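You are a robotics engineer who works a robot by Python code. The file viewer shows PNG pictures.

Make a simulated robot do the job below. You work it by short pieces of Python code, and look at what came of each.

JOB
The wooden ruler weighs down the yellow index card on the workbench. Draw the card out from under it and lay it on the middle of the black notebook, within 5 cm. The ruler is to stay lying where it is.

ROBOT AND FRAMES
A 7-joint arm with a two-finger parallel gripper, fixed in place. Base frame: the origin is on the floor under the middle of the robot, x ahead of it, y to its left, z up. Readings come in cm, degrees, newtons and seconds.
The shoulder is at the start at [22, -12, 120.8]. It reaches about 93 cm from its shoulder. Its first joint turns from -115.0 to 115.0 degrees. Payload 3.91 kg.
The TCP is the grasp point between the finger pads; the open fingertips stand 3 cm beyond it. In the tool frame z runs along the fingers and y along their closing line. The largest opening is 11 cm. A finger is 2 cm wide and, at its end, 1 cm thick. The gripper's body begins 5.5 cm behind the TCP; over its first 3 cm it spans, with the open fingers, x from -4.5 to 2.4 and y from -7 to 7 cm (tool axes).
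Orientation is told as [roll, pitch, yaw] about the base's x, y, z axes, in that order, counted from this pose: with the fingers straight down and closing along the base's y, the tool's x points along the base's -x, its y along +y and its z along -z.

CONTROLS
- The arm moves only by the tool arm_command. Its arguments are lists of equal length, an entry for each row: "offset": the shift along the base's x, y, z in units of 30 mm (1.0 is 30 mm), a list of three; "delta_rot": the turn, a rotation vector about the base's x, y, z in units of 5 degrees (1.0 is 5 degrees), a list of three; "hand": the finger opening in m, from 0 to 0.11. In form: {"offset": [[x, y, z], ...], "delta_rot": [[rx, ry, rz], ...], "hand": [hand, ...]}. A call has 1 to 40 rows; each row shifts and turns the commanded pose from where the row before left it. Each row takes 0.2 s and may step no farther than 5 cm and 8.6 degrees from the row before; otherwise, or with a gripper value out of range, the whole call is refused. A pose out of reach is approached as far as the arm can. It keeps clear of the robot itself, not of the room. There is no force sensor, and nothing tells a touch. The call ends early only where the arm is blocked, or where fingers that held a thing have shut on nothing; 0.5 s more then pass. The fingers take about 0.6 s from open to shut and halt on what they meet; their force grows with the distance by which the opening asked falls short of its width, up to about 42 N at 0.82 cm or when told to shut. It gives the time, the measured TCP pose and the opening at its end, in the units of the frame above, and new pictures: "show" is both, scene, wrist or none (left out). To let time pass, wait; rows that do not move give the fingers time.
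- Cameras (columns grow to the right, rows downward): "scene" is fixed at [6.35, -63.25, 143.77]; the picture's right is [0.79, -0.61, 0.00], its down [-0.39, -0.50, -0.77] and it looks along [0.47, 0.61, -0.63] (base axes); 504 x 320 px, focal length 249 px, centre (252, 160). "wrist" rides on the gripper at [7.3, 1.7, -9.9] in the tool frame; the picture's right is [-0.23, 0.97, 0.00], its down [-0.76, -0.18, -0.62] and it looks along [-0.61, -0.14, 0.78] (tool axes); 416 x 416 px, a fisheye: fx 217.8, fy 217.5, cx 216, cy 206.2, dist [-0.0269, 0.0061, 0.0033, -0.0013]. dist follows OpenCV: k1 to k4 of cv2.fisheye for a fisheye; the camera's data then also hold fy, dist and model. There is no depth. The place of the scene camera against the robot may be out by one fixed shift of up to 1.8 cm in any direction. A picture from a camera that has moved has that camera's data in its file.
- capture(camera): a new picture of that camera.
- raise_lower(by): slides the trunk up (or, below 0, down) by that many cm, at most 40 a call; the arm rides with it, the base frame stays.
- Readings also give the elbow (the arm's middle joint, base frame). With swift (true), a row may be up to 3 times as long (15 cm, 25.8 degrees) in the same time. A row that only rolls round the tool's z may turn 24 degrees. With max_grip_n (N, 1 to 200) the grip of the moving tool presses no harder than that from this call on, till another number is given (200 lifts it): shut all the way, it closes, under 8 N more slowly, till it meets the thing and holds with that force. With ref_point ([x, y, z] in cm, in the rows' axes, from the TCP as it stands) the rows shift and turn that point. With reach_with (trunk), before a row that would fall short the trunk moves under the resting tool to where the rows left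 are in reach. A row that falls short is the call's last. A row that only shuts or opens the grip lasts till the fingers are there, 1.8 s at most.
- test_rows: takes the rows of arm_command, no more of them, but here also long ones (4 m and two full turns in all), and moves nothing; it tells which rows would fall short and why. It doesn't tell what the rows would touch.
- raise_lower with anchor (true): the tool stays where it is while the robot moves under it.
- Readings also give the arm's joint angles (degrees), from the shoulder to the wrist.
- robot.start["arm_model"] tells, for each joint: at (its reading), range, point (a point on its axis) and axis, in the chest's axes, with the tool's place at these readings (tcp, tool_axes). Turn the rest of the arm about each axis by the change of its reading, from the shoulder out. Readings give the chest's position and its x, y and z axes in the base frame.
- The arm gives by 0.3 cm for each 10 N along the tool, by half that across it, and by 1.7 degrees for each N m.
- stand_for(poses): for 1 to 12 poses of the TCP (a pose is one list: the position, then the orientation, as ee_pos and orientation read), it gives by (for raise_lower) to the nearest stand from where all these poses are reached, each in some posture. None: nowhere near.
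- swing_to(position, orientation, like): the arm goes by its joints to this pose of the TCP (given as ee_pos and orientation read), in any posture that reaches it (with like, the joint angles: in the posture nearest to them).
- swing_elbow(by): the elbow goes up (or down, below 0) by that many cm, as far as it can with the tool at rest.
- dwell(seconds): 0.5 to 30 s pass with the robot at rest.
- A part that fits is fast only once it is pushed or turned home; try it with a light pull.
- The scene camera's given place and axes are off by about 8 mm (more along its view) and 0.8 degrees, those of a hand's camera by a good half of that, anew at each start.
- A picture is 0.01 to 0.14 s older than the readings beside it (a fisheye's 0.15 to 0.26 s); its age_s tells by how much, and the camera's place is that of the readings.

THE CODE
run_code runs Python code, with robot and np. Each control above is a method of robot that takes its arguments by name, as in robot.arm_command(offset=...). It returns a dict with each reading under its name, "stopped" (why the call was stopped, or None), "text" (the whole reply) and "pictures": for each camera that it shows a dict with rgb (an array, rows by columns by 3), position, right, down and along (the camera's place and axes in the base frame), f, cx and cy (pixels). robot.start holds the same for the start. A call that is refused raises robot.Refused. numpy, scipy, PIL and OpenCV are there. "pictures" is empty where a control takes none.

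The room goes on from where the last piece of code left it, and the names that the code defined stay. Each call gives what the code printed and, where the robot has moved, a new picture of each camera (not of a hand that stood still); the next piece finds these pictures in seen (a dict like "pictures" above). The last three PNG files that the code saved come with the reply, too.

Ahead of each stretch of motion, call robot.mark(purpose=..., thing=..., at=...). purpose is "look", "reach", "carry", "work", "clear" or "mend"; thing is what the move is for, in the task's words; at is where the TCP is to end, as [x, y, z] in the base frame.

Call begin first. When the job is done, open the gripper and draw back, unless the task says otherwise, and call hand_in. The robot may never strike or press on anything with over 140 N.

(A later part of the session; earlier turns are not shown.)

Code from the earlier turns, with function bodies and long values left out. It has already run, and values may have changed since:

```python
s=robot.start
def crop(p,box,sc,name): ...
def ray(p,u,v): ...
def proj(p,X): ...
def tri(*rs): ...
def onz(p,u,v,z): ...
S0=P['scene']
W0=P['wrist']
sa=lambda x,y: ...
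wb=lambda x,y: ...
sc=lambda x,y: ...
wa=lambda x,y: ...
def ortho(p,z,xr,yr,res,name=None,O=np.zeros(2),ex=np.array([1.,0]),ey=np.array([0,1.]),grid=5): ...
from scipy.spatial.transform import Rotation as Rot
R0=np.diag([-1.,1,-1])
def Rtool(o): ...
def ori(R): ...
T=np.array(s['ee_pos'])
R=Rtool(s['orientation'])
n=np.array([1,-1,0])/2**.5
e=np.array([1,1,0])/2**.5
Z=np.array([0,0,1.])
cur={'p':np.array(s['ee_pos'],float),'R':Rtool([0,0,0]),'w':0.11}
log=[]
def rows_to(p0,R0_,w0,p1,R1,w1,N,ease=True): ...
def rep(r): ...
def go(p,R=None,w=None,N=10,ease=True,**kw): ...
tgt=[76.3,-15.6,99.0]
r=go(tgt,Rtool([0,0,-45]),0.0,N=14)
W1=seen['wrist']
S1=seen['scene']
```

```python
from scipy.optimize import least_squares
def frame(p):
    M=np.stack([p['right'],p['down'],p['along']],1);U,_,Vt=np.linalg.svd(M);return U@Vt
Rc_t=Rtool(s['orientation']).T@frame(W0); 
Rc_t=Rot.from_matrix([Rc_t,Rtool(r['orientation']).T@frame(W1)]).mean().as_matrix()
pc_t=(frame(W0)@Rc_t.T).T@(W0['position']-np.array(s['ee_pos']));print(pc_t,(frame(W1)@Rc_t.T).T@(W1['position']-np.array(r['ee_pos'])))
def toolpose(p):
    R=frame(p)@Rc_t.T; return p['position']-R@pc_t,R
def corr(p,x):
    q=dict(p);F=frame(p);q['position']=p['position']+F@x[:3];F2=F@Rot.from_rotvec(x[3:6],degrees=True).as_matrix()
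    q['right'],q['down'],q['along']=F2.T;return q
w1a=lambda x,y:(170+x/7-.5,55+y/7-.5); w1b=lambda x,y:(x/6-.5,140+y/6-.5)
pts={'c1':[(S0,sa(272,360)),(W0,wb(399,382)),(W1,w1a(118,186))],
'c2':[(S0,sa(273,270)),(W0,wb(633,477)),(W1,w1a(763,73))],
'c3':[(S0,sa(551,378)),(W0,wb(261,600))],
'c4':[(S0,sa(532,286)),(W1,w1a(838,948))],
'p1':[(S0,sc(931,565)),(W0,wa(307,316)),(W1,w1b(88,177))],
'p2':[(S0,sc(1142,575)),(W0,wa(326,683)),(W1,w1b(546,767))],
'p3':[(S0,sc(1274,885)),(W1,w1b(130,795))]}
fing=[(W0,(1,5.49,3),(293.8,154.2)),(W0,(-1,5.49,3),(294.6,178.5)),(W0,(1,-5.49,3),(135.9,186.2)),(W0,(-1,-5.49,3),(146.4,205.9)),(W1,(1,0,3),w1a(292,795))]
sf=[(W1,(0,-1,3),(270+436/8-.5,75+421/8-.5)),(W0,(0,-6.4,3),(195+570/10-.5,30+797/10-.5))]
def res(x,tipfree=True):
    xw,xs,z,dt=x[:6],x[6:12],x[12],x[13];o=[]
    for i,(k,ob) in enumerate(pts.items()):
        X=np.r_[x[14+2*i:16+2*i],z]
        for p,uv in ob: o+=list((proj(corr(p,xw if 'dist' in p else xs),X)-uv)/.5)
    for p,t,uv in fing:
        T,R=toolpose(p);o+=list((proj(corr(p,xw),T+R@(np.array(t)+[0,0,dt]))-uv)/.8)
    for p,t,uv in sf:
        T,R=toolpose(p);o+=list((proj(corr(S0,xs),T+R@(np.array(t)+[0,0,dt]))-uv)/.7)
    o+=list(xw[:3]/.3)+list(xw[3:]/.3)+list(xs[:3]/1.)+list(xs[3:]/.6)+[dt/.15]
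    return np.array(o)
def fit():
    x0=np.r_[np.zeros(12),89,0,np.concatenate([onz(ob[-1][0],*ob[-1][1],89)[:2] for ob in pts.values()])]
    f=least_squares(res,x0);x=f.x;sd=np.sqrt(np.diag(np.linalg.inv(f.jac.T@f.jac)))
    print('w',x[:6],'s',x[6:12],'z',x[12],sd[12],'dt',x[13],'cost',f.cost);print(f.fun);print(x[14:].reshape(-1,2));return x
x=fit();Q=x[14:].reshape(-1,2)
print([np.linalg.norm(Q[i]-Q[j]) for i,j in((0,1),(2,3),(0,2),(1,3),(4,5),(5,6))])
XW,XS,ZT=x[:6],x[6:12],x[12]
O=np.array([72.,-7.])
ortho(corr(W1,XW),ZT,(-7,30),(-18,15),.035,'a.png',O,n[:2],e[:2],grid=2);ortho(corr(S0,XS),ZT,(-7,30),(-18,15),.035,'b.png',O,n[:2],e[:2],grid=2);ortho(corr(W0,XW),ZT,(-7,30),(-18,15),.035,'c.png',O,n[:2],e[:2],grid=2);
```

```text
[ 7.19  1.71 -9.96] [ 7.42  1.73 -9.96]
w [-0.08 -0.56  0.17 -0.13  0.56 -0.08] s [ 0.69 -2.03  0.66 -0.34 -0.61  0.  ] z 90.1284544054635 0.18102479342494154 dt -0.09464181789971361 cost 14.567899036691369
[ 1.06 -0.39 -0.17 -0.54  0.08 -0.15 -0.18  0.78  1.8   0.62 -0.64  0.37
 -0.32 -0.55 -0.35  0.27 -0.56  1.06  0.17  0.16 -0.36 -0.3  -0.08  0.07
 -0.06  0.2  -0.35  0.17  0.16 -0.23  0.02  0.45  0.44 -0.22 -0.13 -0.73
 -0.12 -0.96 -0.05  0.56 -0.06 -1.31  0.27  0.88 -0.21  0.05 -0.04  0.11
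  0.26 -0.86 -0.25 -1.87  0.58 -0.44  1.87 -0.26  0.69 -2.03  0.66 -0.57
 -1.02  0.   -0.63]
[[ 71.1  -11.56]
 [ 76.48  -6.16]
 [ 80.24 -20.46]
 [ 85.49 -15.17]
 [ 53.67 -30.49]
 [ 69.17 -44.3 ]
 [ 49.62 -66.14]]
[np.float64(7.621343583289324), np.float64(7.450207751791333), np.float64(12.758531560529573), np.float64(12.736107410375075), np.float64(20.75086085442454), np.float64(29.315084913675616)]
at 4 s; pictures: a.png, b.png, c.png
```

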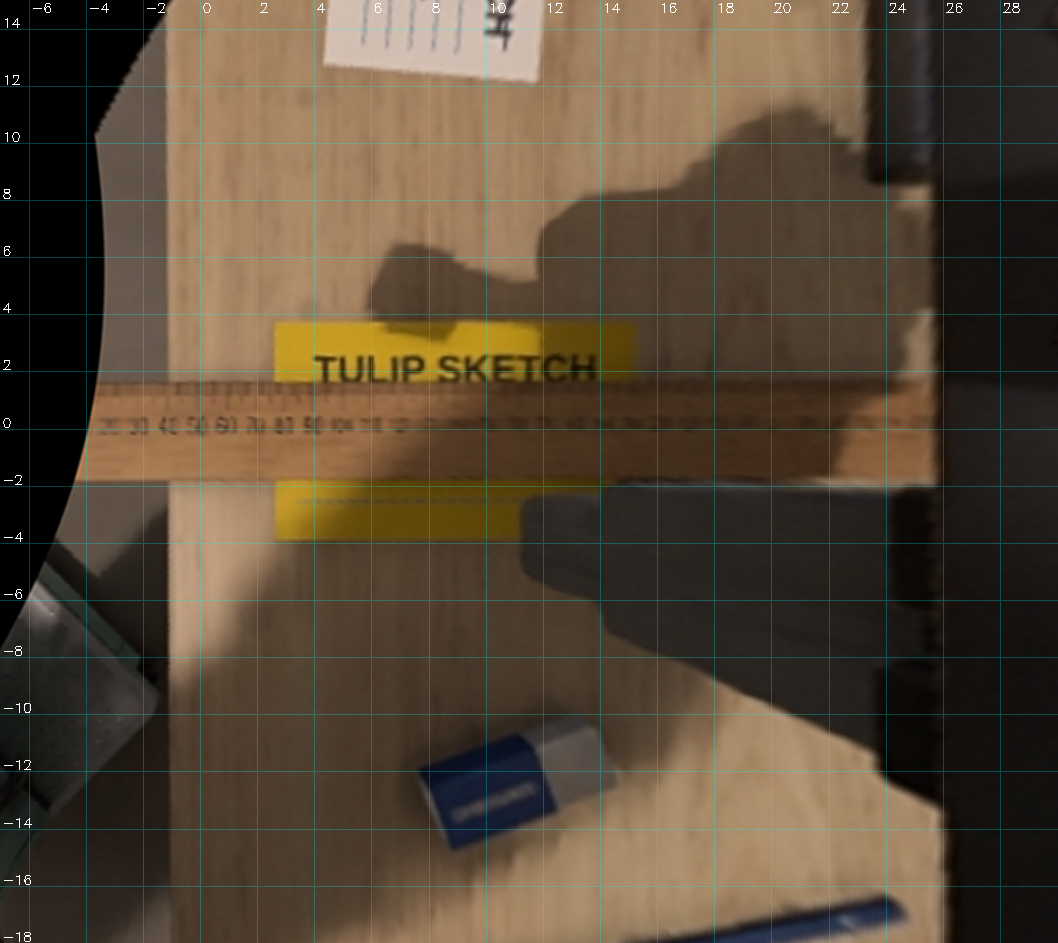

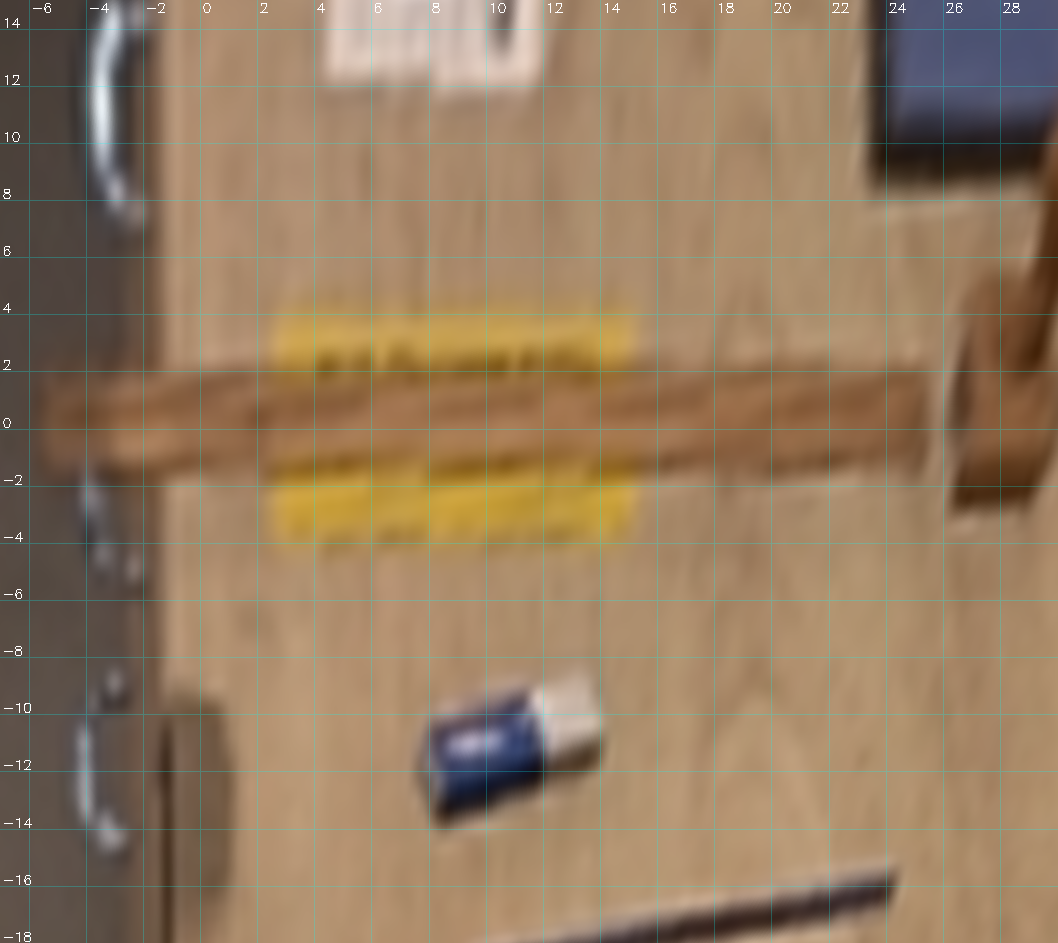

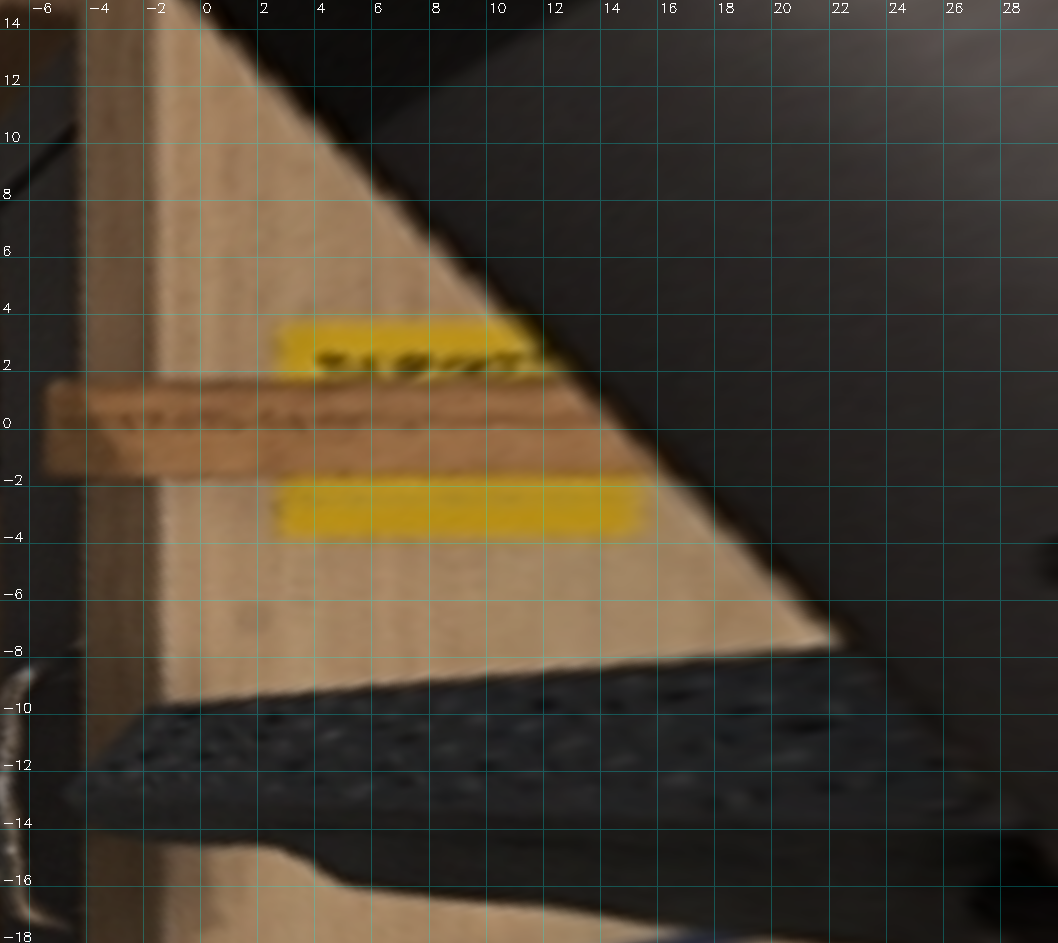

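```python
np.set_printoptions(precision=3,suppress=True)
Rc_t=Rtool([-0.06,0,0]).T@frame(W0);pc_t=np.array([7.3,1.7,-9.92]);print(Rc_t.T)
for p in (W0,W1):
    T,R=toolpose(p);print(T,ori(R))
x=fit();XW,XS,ZT=x[:6],x[6:12],x[12]
B=lambda v,u,z:np.r_[O+v*n[:2]+u*e[:2],z]
def vu(X): X=np.asarray(X);return np.array([(X[:2]-O)@n[:2],(X[:2]-O)@e[:2],X[2]])
for nm,p in (('W1',corr(W1,XW)),('W0',corr(W0,XW)),('S0',corr(S0,XS))):
    im=ortho(p,ZT,(3,10.5 if nm!='S0' else 14.5),(-5,5),.05,None,O,n[:2],e[:2],grid=0).astype(float).mean(1)
    g=(im[:,1]-im[:,2])/im.sum(1);us=np.arange(5,-5,-.05);th=(np.percentile(g,85)+np.percentile(g,25))/2
    i=np.where((g[1:]>th)!=(g[:-1]>th))[0];print(nm,us[i]-.05*(th-g[i])/(g[i+1]-g[i]))
def Rside(sg,pit,yaw=0):
    z=n*np.cos(np.radians(pit))-Z*np.sin(np.radians(pit));x=sg*e;y=np.cross(z,x);return Rot.from_euler('z',yaw,degrees=True).as_matrix()@np.stack([x,y,z],1)
def test(wps):
    p,R=cur['p'],cur['R'];o=[];d=[]
    for q,Rq in wps:
        a,b,_=rows_to(p,R,0,q,Rq,0,1);o+=a;d+=b;p,R=np.array(q,float),Rq
    return robot.test_rows(offset=o,delta_rot=d,hand=[0]*len(o))['text']
for uu in (-8,8):
  for sg in (1,-1):
    print(uu,sg,test([(B(1,uu,96),cur['R']),(B(-9,uu,96),Rside(sg,45)),(B(-9,uu,90),Rside(sg,5)),(B(-5,uu,90),Rside(sg,5)),(B(-7,uu,102),Rside(sg,15)),([60,-55,98],Rside(sg,45))]))
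```

```text
[[-0.227  0.974  0.   ]
 [-0.761 -0.178 -0.623]
 [-0.607 -0.142  0.782]]
[ 51.89    2.39  109.252] [-0.06  0.    0.  ]
[ 76.418 -15.492  99.024] [ -0.294   0.278 -44.654]
w [-0.016 -0.479  0.202 -0.139  0.483 -0.027] s [ 0.683 -2.049  0.598 -0.33  -0.567  0.053] z 90.15199905873108 0.18107969407419686 dt -0.08669898515809288 cost 13.41648425846306
[ 1.078 -0.387 -0.311 -0.492  0.11  -0.205 -0.151  0.804  1.636  0.675
 -0.592  0.311 -0.345 -0.578 -0.369  0.292 -0.556  1.083  0.173  0.16
 -0.378 -0.337 -0.179  0.079  0.002  0.17  -0.344  0.158  0.104 -0.269
  0.069  0.428  0.43  -0.192 -0.047 -0.805 -0.191 -1.021 -0.066  0.475
  0.045 -1.138  0.432  0.97  -0.251  0.135 -0.018  0.132  0.257 -0.875
 -0.055 -1.597  0.673 -0.465  1.612 -0.09   0.683 -2.049  0.598 -0.551
 -0.946  0.089 -0.578]
[[ 71.188 -11.598]
 [ 76.576  -6.205]
 [ 80.324 -20.509]
 [ 85.568 -15.231]
 [ 53.717 -30.523]
 [ 69.203 -44.361]
 [ 49.608 -66.203]]
W1 [ 3.733  1.735 -1.731 -3.84 ]
W0 [ 3.717  1.869 -1.558 -3.741]
S0 [ 3.366  1.792 -0.93  -3.789]
-8 1 every row is in reach
-8 -1 every row is in reach
8 1 would fall short: row 3, 4, 5 (row 3: the arm would meet the robot's body; short by 1.7 cm and 11.0 degrees; another posture of the arm reaches the last pose; with reach_with the robot looks for a place from which the rows are in reach)
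8 -1 every row is in reach
at 4 s; pictures: scene, wrist
```

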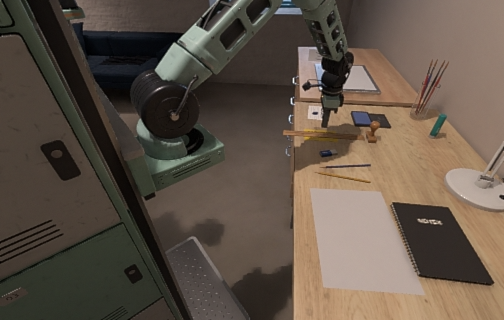

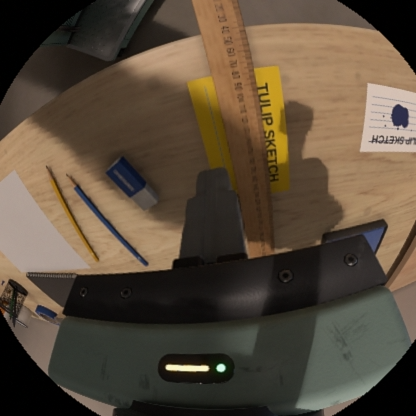

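```python
Rt=lambda th,yaw=-45.3:Rot.from_rotvec(n*th,degrees=True).as_matrix()@Rtool([0,0,yaw])
tgt=B(9.7,-3.2,93.9)
robot.mark(purpose='reach',thing='yellow index card',at=B(9.7,-3.2,92.9).tolist())
r=go(tgt,Rt(3),0.0,N=7)
```

```text
None [76.68, -16.03, 93.96] [3.0, 0.1, -45.1] 0.0 [8.3, 52.6, 4.7, 94.9, -2.6, 30.7, 41.8] 5.5 cmd [ 76.596 -16.122  93.9  ] [  3.      0.016 -45.3  ]
at 6 s; pictures: scene, wrist
```

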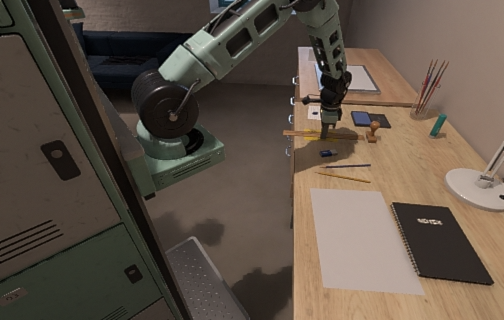

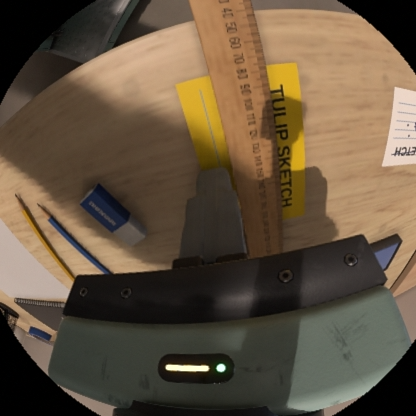

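```python
W2=seen['wrist'];S2=seen['scene']
def avg(cam,k=6):
    ps=[robot.capture(camera=cam)['pictures'][cam] for _ in range(k)];q=dict(ps[-1]);q['rgb']=np.mean([np.asarray(p['rgb'],float) for p in ps],0).round();return q
W2=avg('wrist')
def tp(p):
    T,R=toolpose(p);print('tcp',vu(T),ori(R),'tip',vu(T+R@[0,0,3]))
tp(W2)
def br(p,g=1.6): q=dict(p);q['rgb']=255*(np.asarray(p['rgb'],float)/255)**(1/g);return q
crop(br(W2),(165,55,315,225),6,'a.png')
ortho(br(corr(W2,XW)),ZT,(-2,17),(-7,6),.018,'b.png',O,n[:2],e[:2],grid=1);ortho(br(corr(W1,XW)),ZT,(-2,17),(-7,6),.018,'c.png',O,n[:2],e[:2],grid=1);
def edges(p,vr=(3,7),ur=(-5,5)):
    im=ortho(corr(p,XW),ZT,vr,ur,.02,None,O,n[:2],e[:2],grid=0).astype(float).mean(1)
    g=(im[:,1]-im[:,2])/im.sum(1);us=np.arange(ur[1],ur[0],-.02);th=(np.percentile(g,92)+np.percentile(g,20))/2
    i=np.where((g[1:]>th)!=(g[:-1]>th))[0];return us[i]-.02*(th-g[i])/(g[i+1]-g[i])
print(edges(W1),edges(W2))
```

```text
tcp [ 9.728 -3.083 93.936] [  3.033   0.142 -45.063] tip [ 9.72  -2.924 90.94 ]
[ 3.733  1.708 -1.736 -3.855] [ 3.784  1.769 -1.614 -2.352 -2.437 -3.703]
at 6 s; pictures: a.png, b.png, c.png
```

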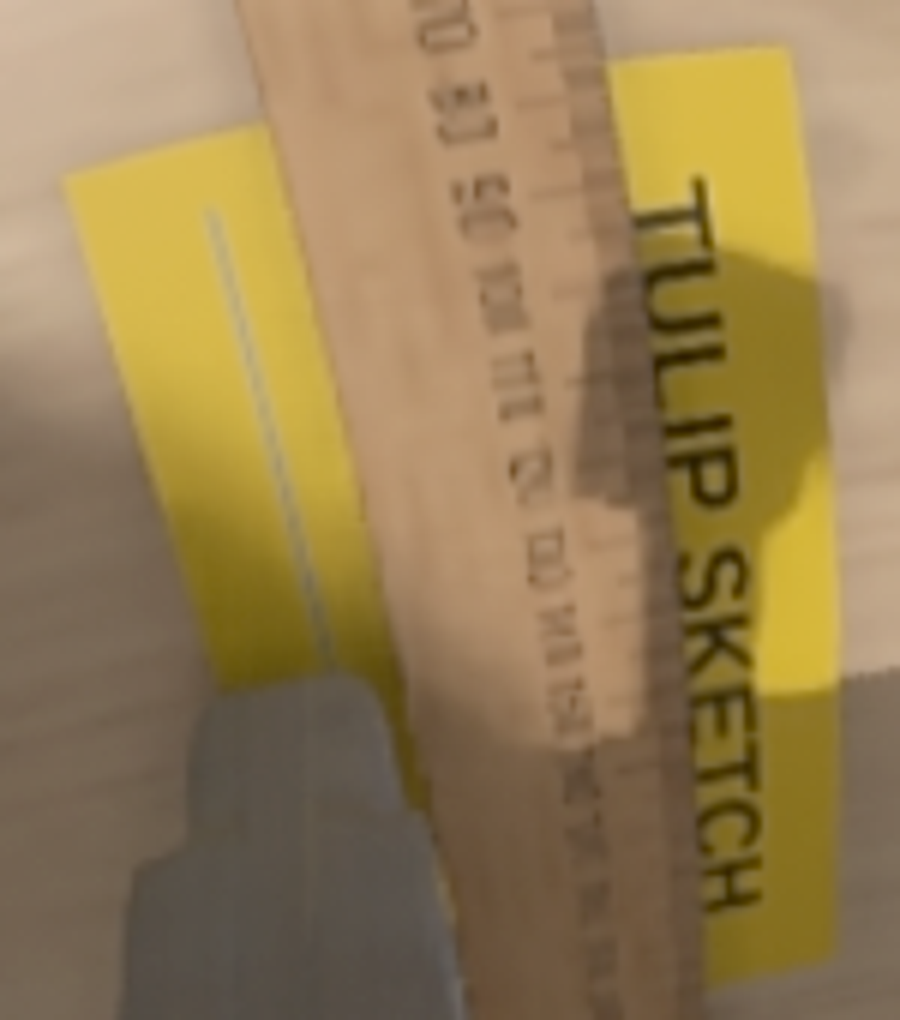

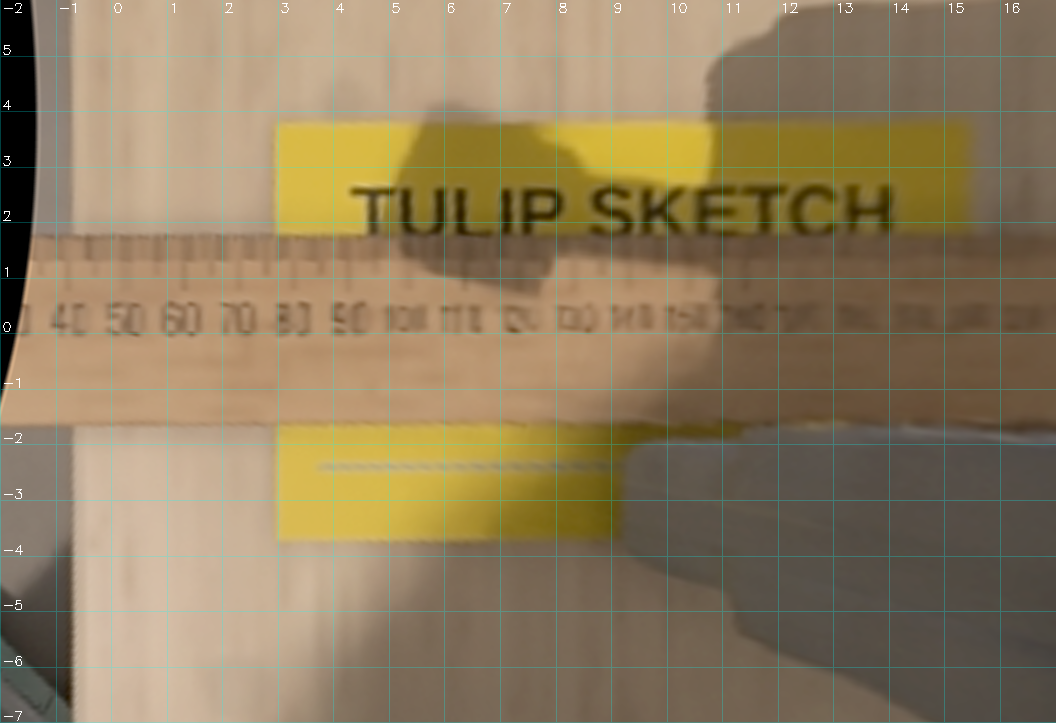

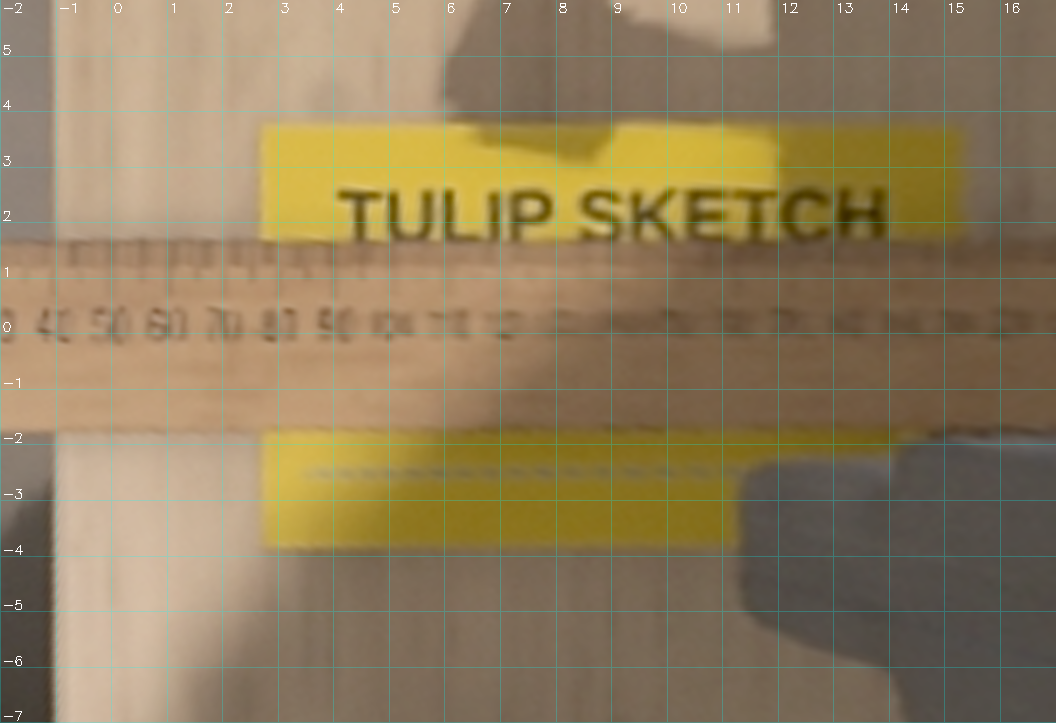

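```python
r=go(B(9.7,-3.02,92.8),N=4)
W3=avg('wrist');tp(W3);print(edges(W3))
crop(br(W3),(165,55,315,225),6,'a.png')
ortho(br(corr(W3,XW)),ZT,(-2,17),(-7,6),.018,'b.png',O,n[:2],e[:2],grid=1);
for p in (W1,W2,W3):
    ed=edges(p);h=corr(p,XW)['position'][2]-ZT;print('cam height over card if 7.62 wide',h*7.62/(ed[0]-ed[-1]),'cam z',h+ZT)
```

```text
None [76.64, -15.93, 93.22] [3.0, 0.1, -45.1] 0.0 [8.0, 53.6, 4.5, 94.4, -2.6, 30.2, 41.9] 6.6 cmd [ 76.723 -15.994  92.8  ] [  3.      0.016 -45.3  ]
tcp [ 9.533 -2.948 93.195] [  2.945   0.163 -45.048] tip [ 9.525 -2.794 90.199]
[ 3.835  1.78  -1.656 -2.371 -2.483 -3.731]
cam height over card if 7.62 wide 18.44050856785154 cam z 108.51449015274335
cam height over card if 7.62 wide 13.582848813182402 cam z 103.49688560142269
cam height over card if 7.62 wide 12.693947341968828 cam z 102.75687578086968
at 7 s; pictures: scene, wrist, a.png, b.png
```

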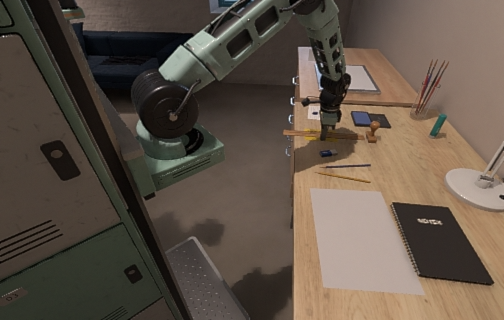

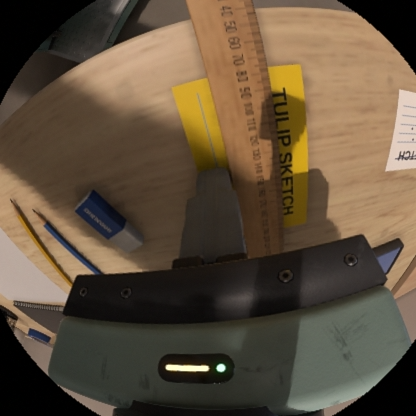

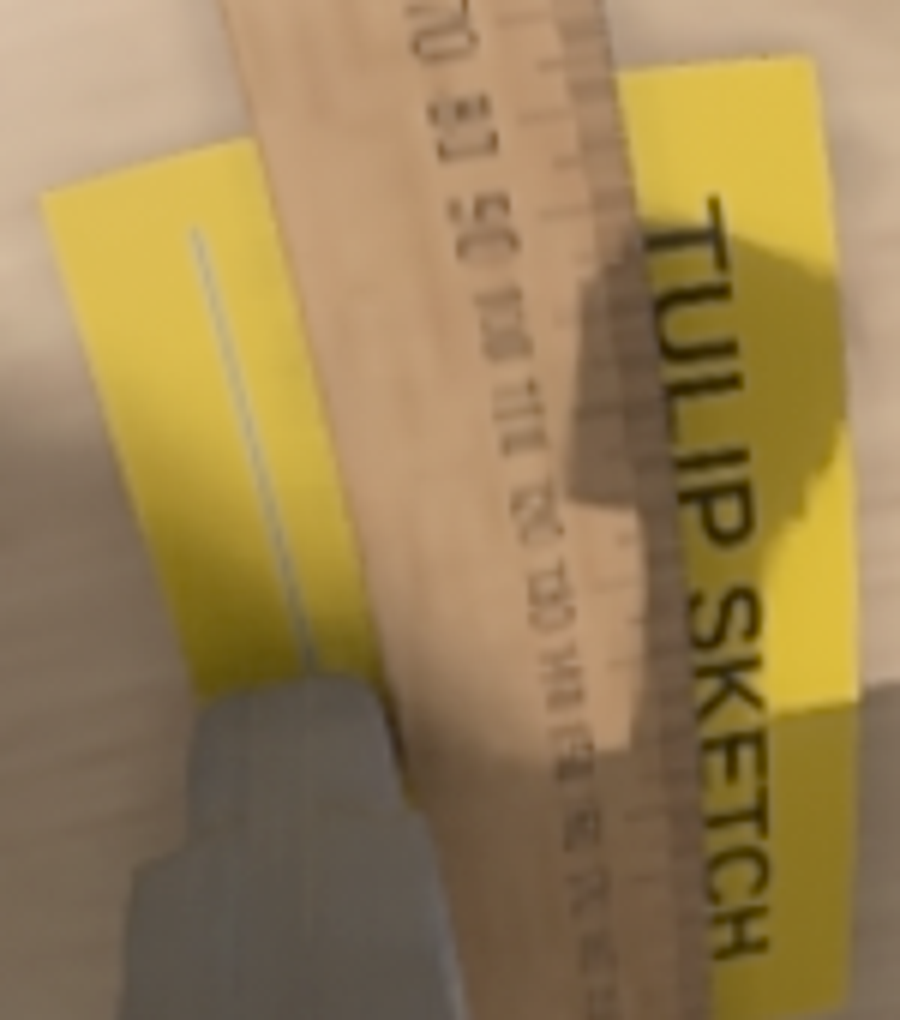

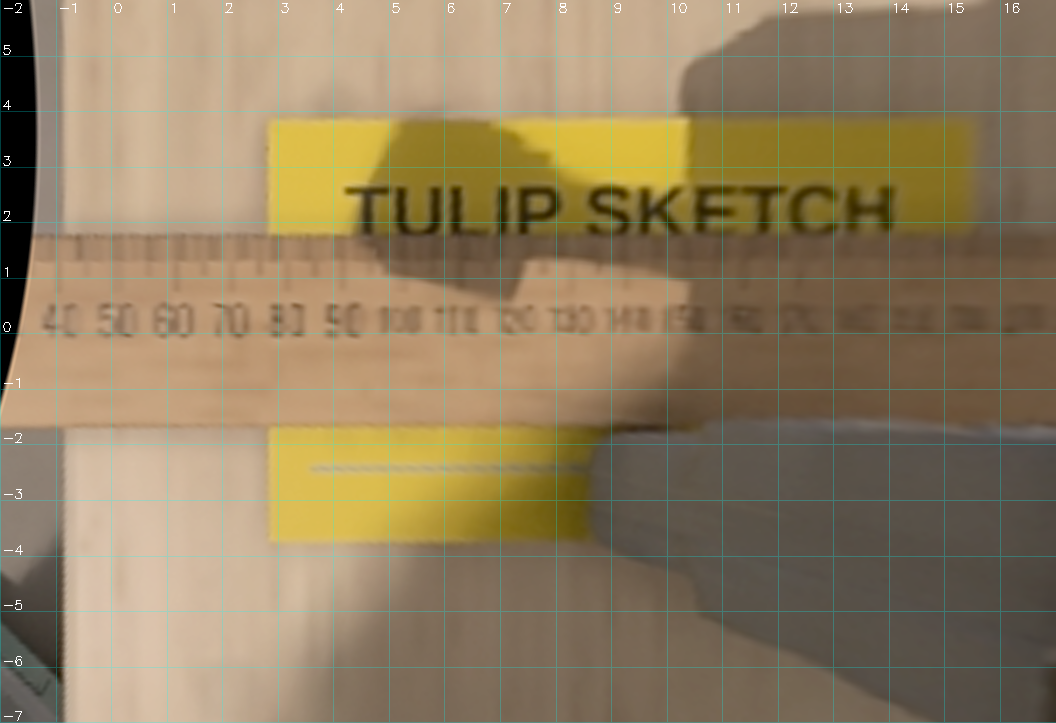

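```python
def path(wps,**kw):
    o=[];d=[];h=[];p,R=cur['p'],cur['R']
    for q,Rq,w in wps:
        o.append(((np.array(q)-p)/3).tolist());d.append((Rot.from_matrix(Rq@R.T).as_rotvec(degrees=True)/5).tolist());h.append(float(w));p,R=np.array(q,float),Rq
    r=robot.arm_command(offset=o,delta_rot=d,hand=h,**kw);cur.update(p=p,R=R,w=h[-1]);rep(r);return r
uf=vu(cur['p']+cur['R']@[0,1,3])[1];zp=(cur['p']+cur['R']@[0,-.8,3])[2]+0.18
def spread(w,H=.11,v=9.62):
    th=min(3,np.degrees(np.arcsin(H/(w+1.6)))+.03*w);R=Rt(th)
    return B(v,uf-(R@[0,w/2+1,3])@e,zp-(R@[0,-w/2-.8,3])[2]),R,w/100
robot.mark(purpose='work',thing='yellow index card',at=spread(6)[0].tolist())
ws=[.36,.72,1.08,1.44,1.8,1.8];wa_=[0]+ws[:-1]
r=path([spread(a)[:2]+(b/100,) for a,b in zip(wa_,ws)])
W4=avg('wrist');tp(W4);print(edges(W4,ur=(-8,5)))
crop(br(W4),(150,55,320,225),6,'a.png')
ortho(br(corr(W4,XW)),ZT,(-2,17),(-9,5),.018,'b.png',O,n[:2],e[:2],grid=1);
```

```text
None [76.15, -16.41, 93.2] [2.0, 0.0, -45.1] 1.74 [7.9, 53.2, 3.8, 95.2, -2.9, 30.2, 42.0] 8.2 cmd [ 76.071 -16.534  92.997] [  1.908   0.01  -45.3  ]
tcp [ 9.61  -3.73  93.227] [  2.147  -0.027 -44.993] tip [ 9.611 -3.618 90.229]
[ 2.596  1.932 -1.49  -1.994 -2.072 -2.828 -2.891 -5.015]
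at 8 s; pictures: scene, wrist, a.png, b.png
```

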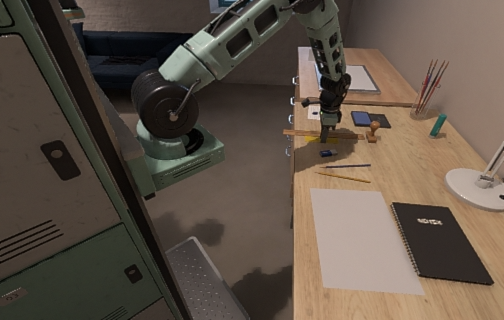

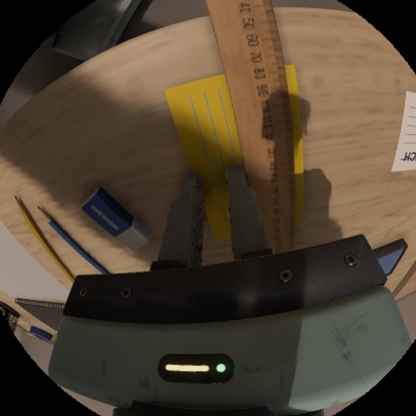

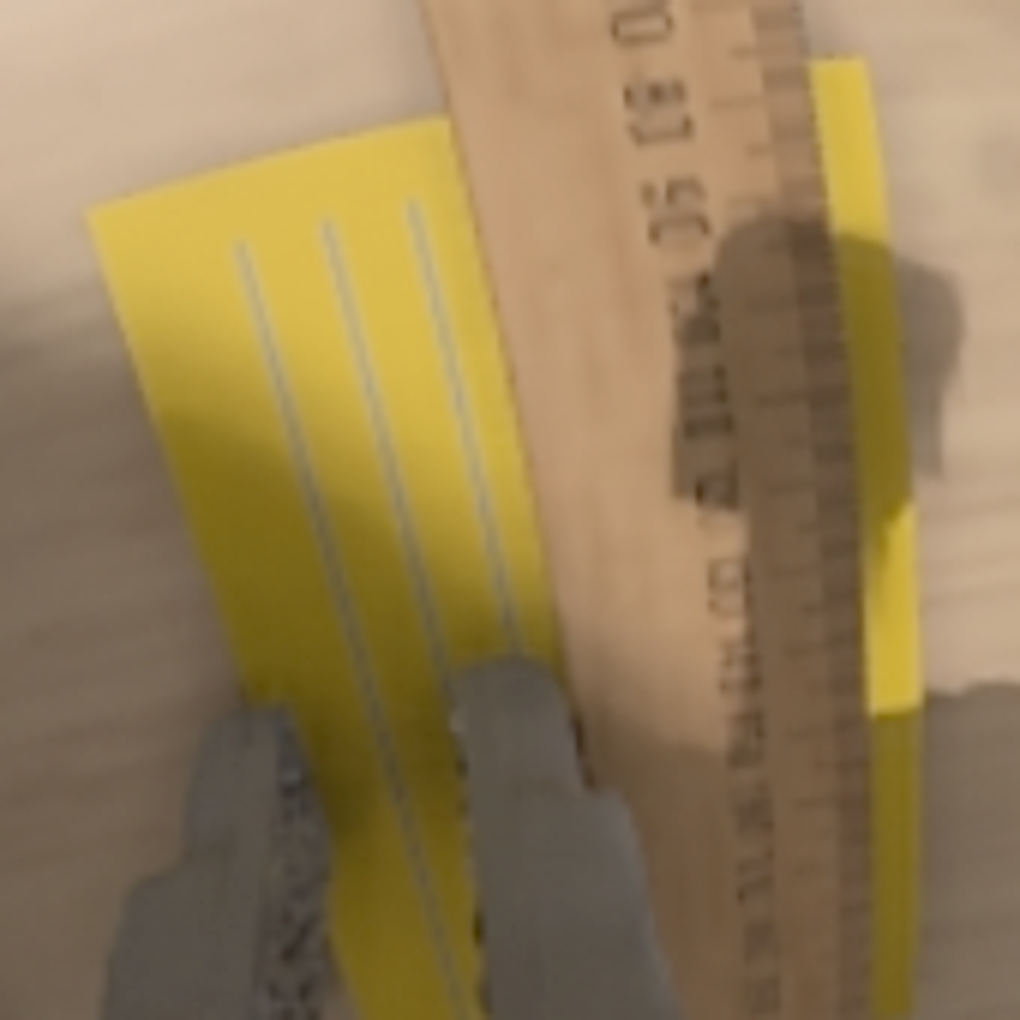

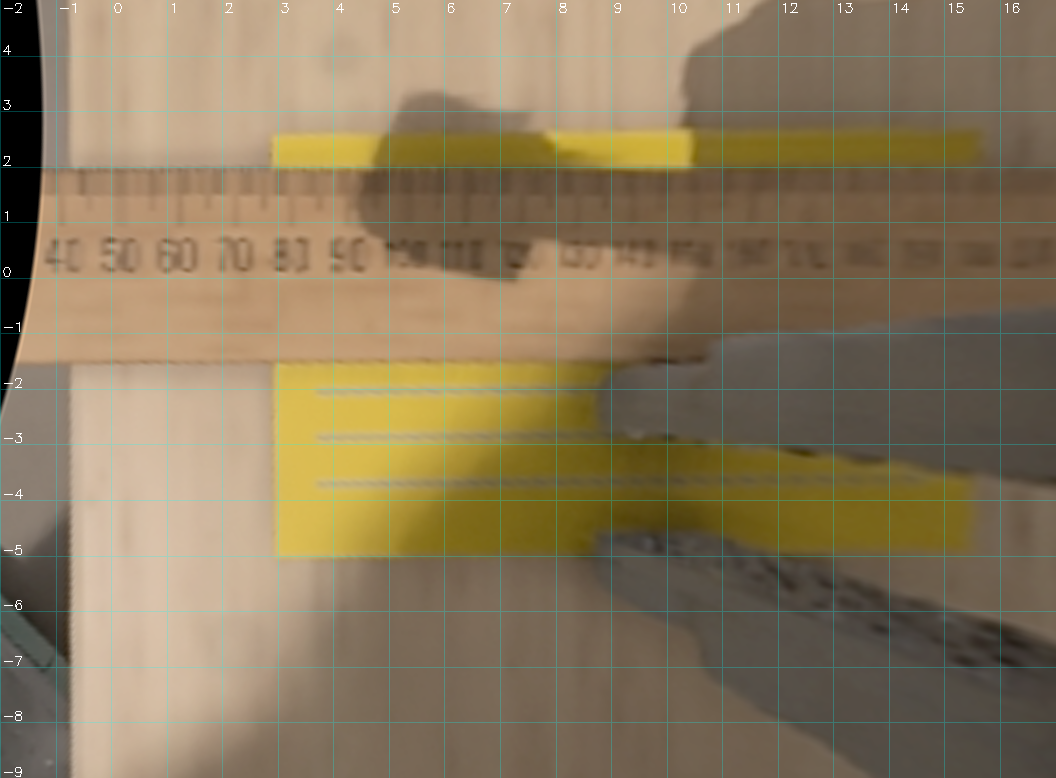

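```python
ws=[2.2,2.6,3.0,3.4,3.4];wa_=[1.9,2.3,2.7,3.1,3.4]
r=path([spread(a)[:2]+(b/100,) for a,b in zip(wa_,ws)])
W5=avg('wrist');tp(W5);print(edges(W5,ur=(-9,5)))
crop(br(W5),(140,55,320,225),6,'a.png')
ortho(br(corr(W5,XW)),ZT,(-2,17),(-11,4),.018,'b.png',O,n[:2],e[:2],grid=1);
```

```text
None [75.46, -16.98, 93.21] [1.7, 0.2, -45.0] 3.44 [8.3, 52.8, 3.6, 96.5, -3.1, 29.7, 41.5] 9.5 cmd [ 75.525 -17.08   93.001] [  1.363   0.007 -45.3  ]
tcp [ 9.448 -4.624 93.174] [  1.666   0.086 -45.023] tip [ 9.444 -4.537 90.175]
[-0.422 -0.617 -0.68  -1.455 -1.528 -2.288 -2.368 -3.113 -3.191 -3.969
 -4.012 -5.327]
at 10 s; pictures: scene, wrist, a.png, b.png
```

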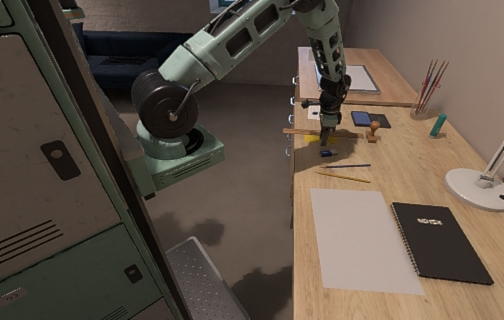

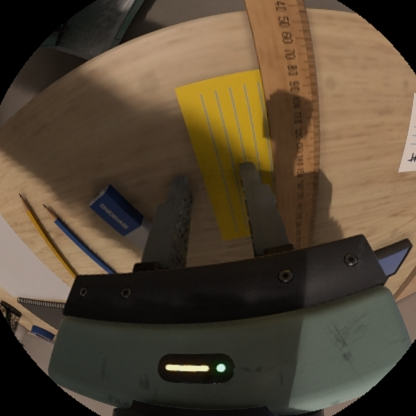

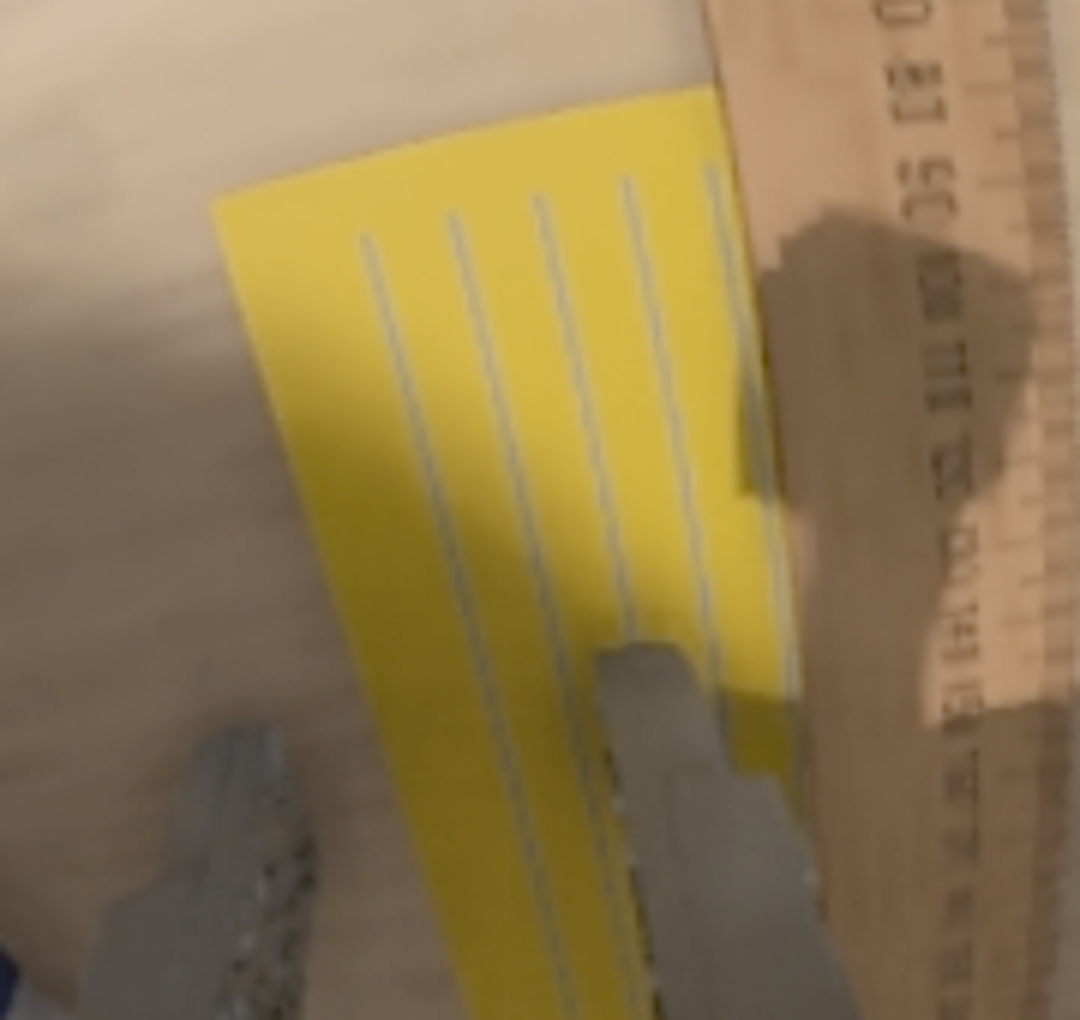

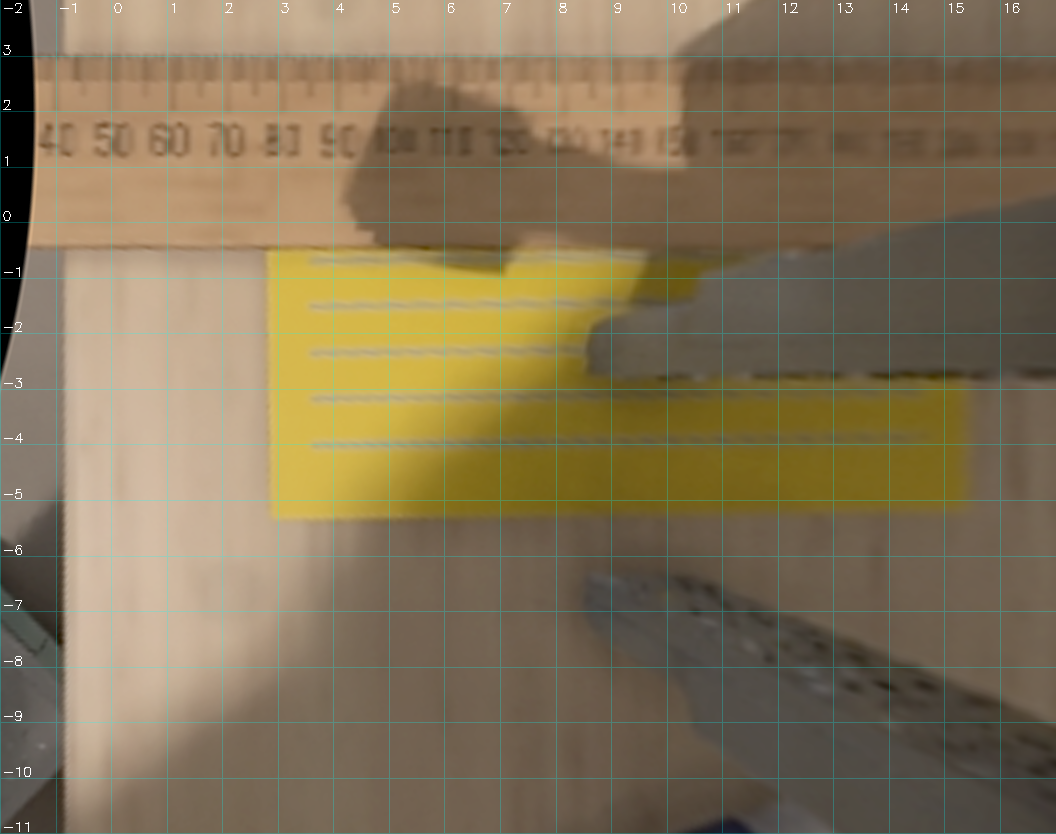

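```python
robot.mark(purpose='mend',thing='yellow index card',at=spread(.4)[0].tolist())
def up(t,dz,w=None): return (t[0]+Z*dz,t[1],t[2] if w is None else w/100)
r=path([up(spread(3.4),.5),up(spread(3.0),.9,2.6),up(spread(2.2),1.0,1.5),up(spread(1.3),1.0,.4),up(spread(.6),.9,.4),up(spread(.4),.7),up(spread(.4),.45),up(spread(.4),.2),up(spread(.4),0)])
W6=avg('wrist');tp(W6);print(edges(W6,ur=(-9,5)))
ortho(br(corr(W6,XW)),ZT,(-2,17),(-11,4),.018,'b.png',O,n[:2],e[:2],grid=1);
```

```text
None [76.51, -15.84, 93.17] [2.7, 0.1, -45.4] 0.5 [8.6, 53.5, 5.3, 94.9, -4.2, 30.0, 43.5] 11.6 cmd [ 76.526 -16.079  92.99 ] [  3.      0.016 -45.3  ]
tcp [ 9.368 -3.143 93.194] [  2.724   0.126 -45.443] tip [ 9.363 -3.    90.198]
[-0.254 -0.38  -0.497 -1.24  -1.322 -2.071 -2.155 -2.891 -2.973 -3.738
 -3.791 -5.087]
at 12 s; pictures: scene, wrist, b.png
```

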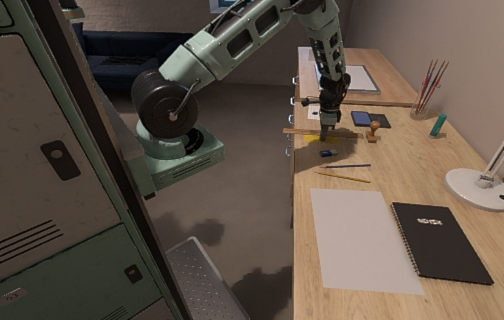

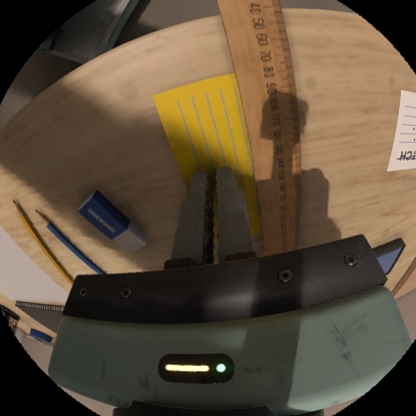

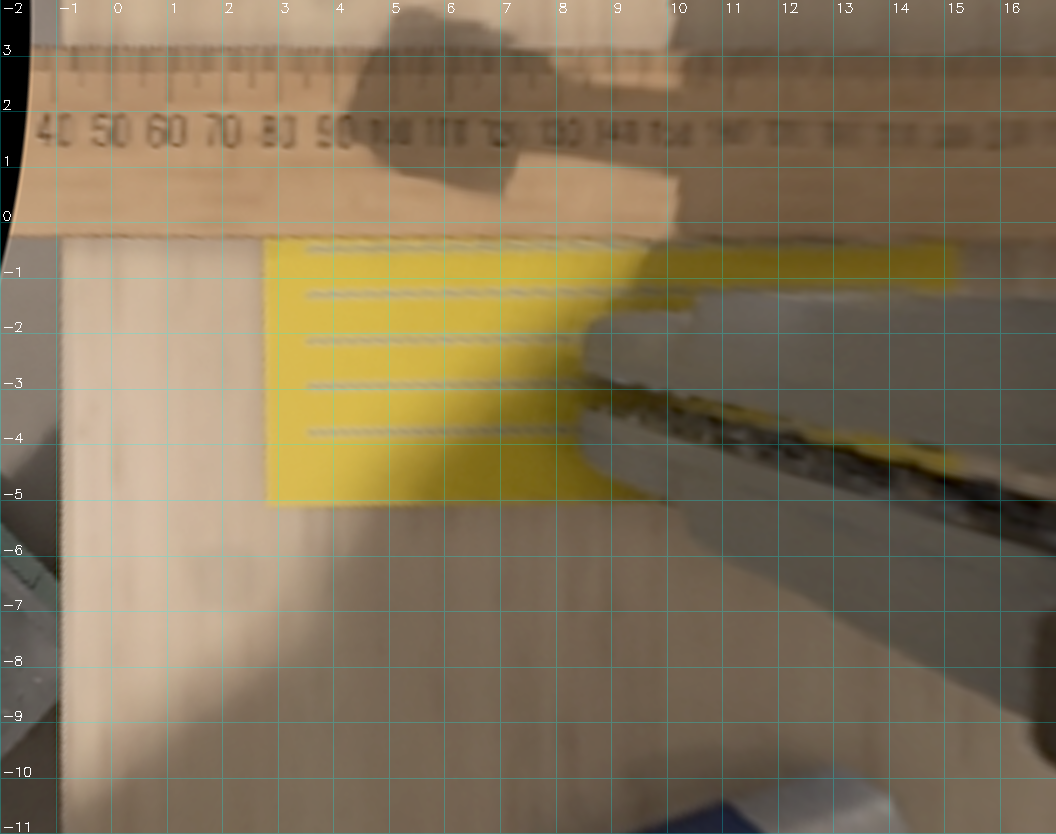

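```python
robot.mark(purpose='work',thing='yellow index card',at=spread(4.9)[0].tolist())
ws=[.8,1.15,1.5,1.85,2.2,2.2];wa_=[.55,.9,1.25,1.6,1.95,2.2]
r=path([spread(a)[:2]+(b/100,) for a,b in zip(wa_,ws)])
W7=avg('wrist');tp(W7);print(edges(W7,ur=(-9,5)))
ortho(br(corr(W7,XW)),ZT,(-2,17),(-11,4),.018,'b.png',O,n[:2],e[:2],grid=1);
```

```text
None [76.02, -16.41, 93.27] [1.8, 0.1, -45.3] 2.2 [8.4, 53.1, 4.6, 95.6, -4.5, 30.1, 43.5] 13.0 cmd [ 75.936 -16.669  92.998] [  1.725   0.009 -45.3  ]
tcp [ 9.51  -3.872 93.252] [  1.876  -0.097 -45.236] tip [ 9.516 -3.774 90.254]
[-1.34  -1.703 -1.773 -2.531 -2.594 -3.37  -3.428 -6.392]
at 13 s; pictures: scene, wrist, b.png
```

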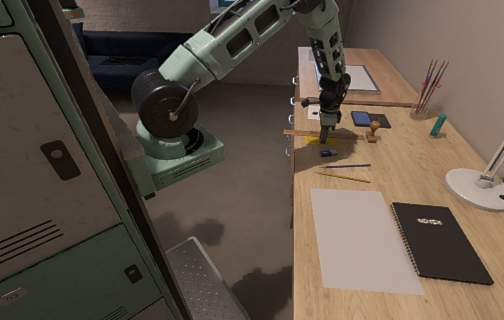

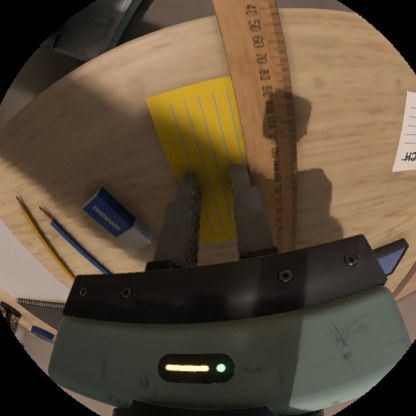

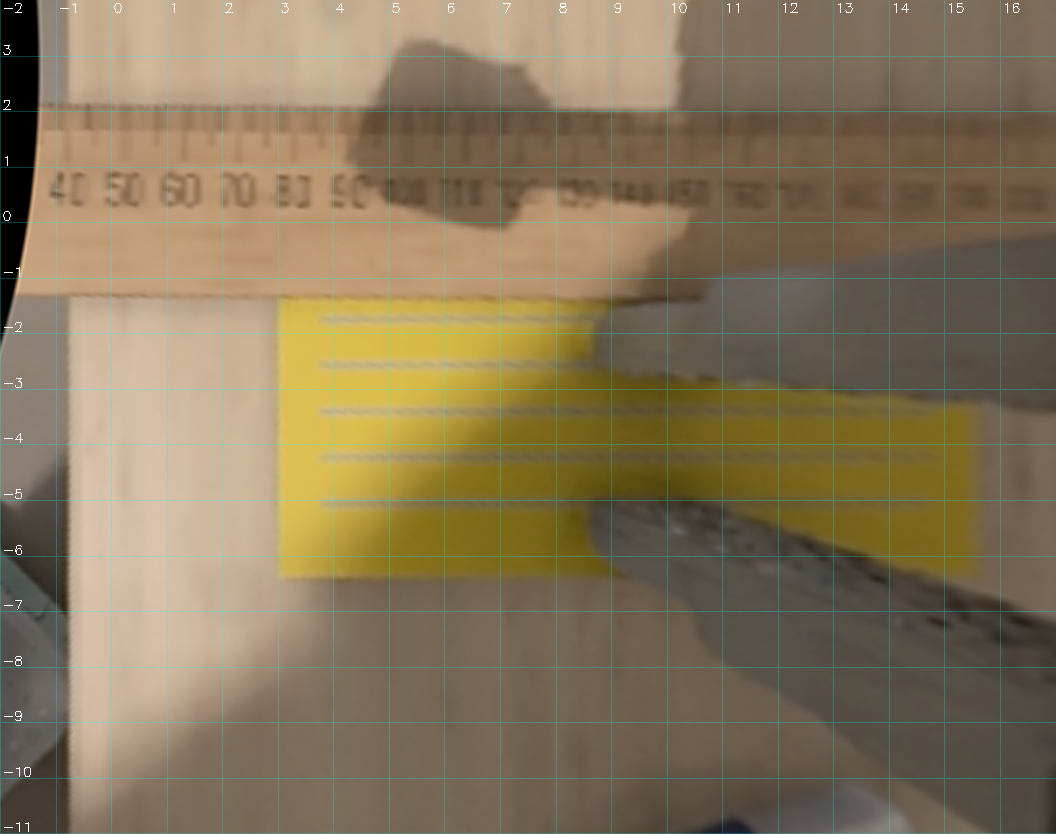

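```python
uf-=.15
ws=[2.8,3.4,4.0,4.6,4.6];wa_=[2.35,2.95,3.55,4.15,4.6]
r=path([spread(a)[:2]+(b/100,) for a,b in zip(wa_,ws)])
W8=avg('wrist');tp(W8);print(edges(W8,ur=(-10,5)))
ortho(br(corr(W8,XW)),ZT,(-2,17),(-12,3),.018,'b.png',O,n[:2],e[:2],grid=1);
```

```text
None [74.98, -17.47, 93.26] [1.1, 0.0, -45.2] 4.56 [9.0, 52.5, 4.0, 97.2, -4.9, 29.7, 43.0] 14.4 cmd [ 75.002 -17.602  93.004] [  1.155   0.006 -45.3  ]
tcp [ 9.512 -5.226 93.169] [  1.049   0.012 -45.241] tip [ 9.511 -5.171 90.17 ]
[-0.717 -3.563 -3.663 -4.389 -4.481 -5.247 -5.289 -8.232]
at 15 s; pictures: scene, wrist, b.png
```

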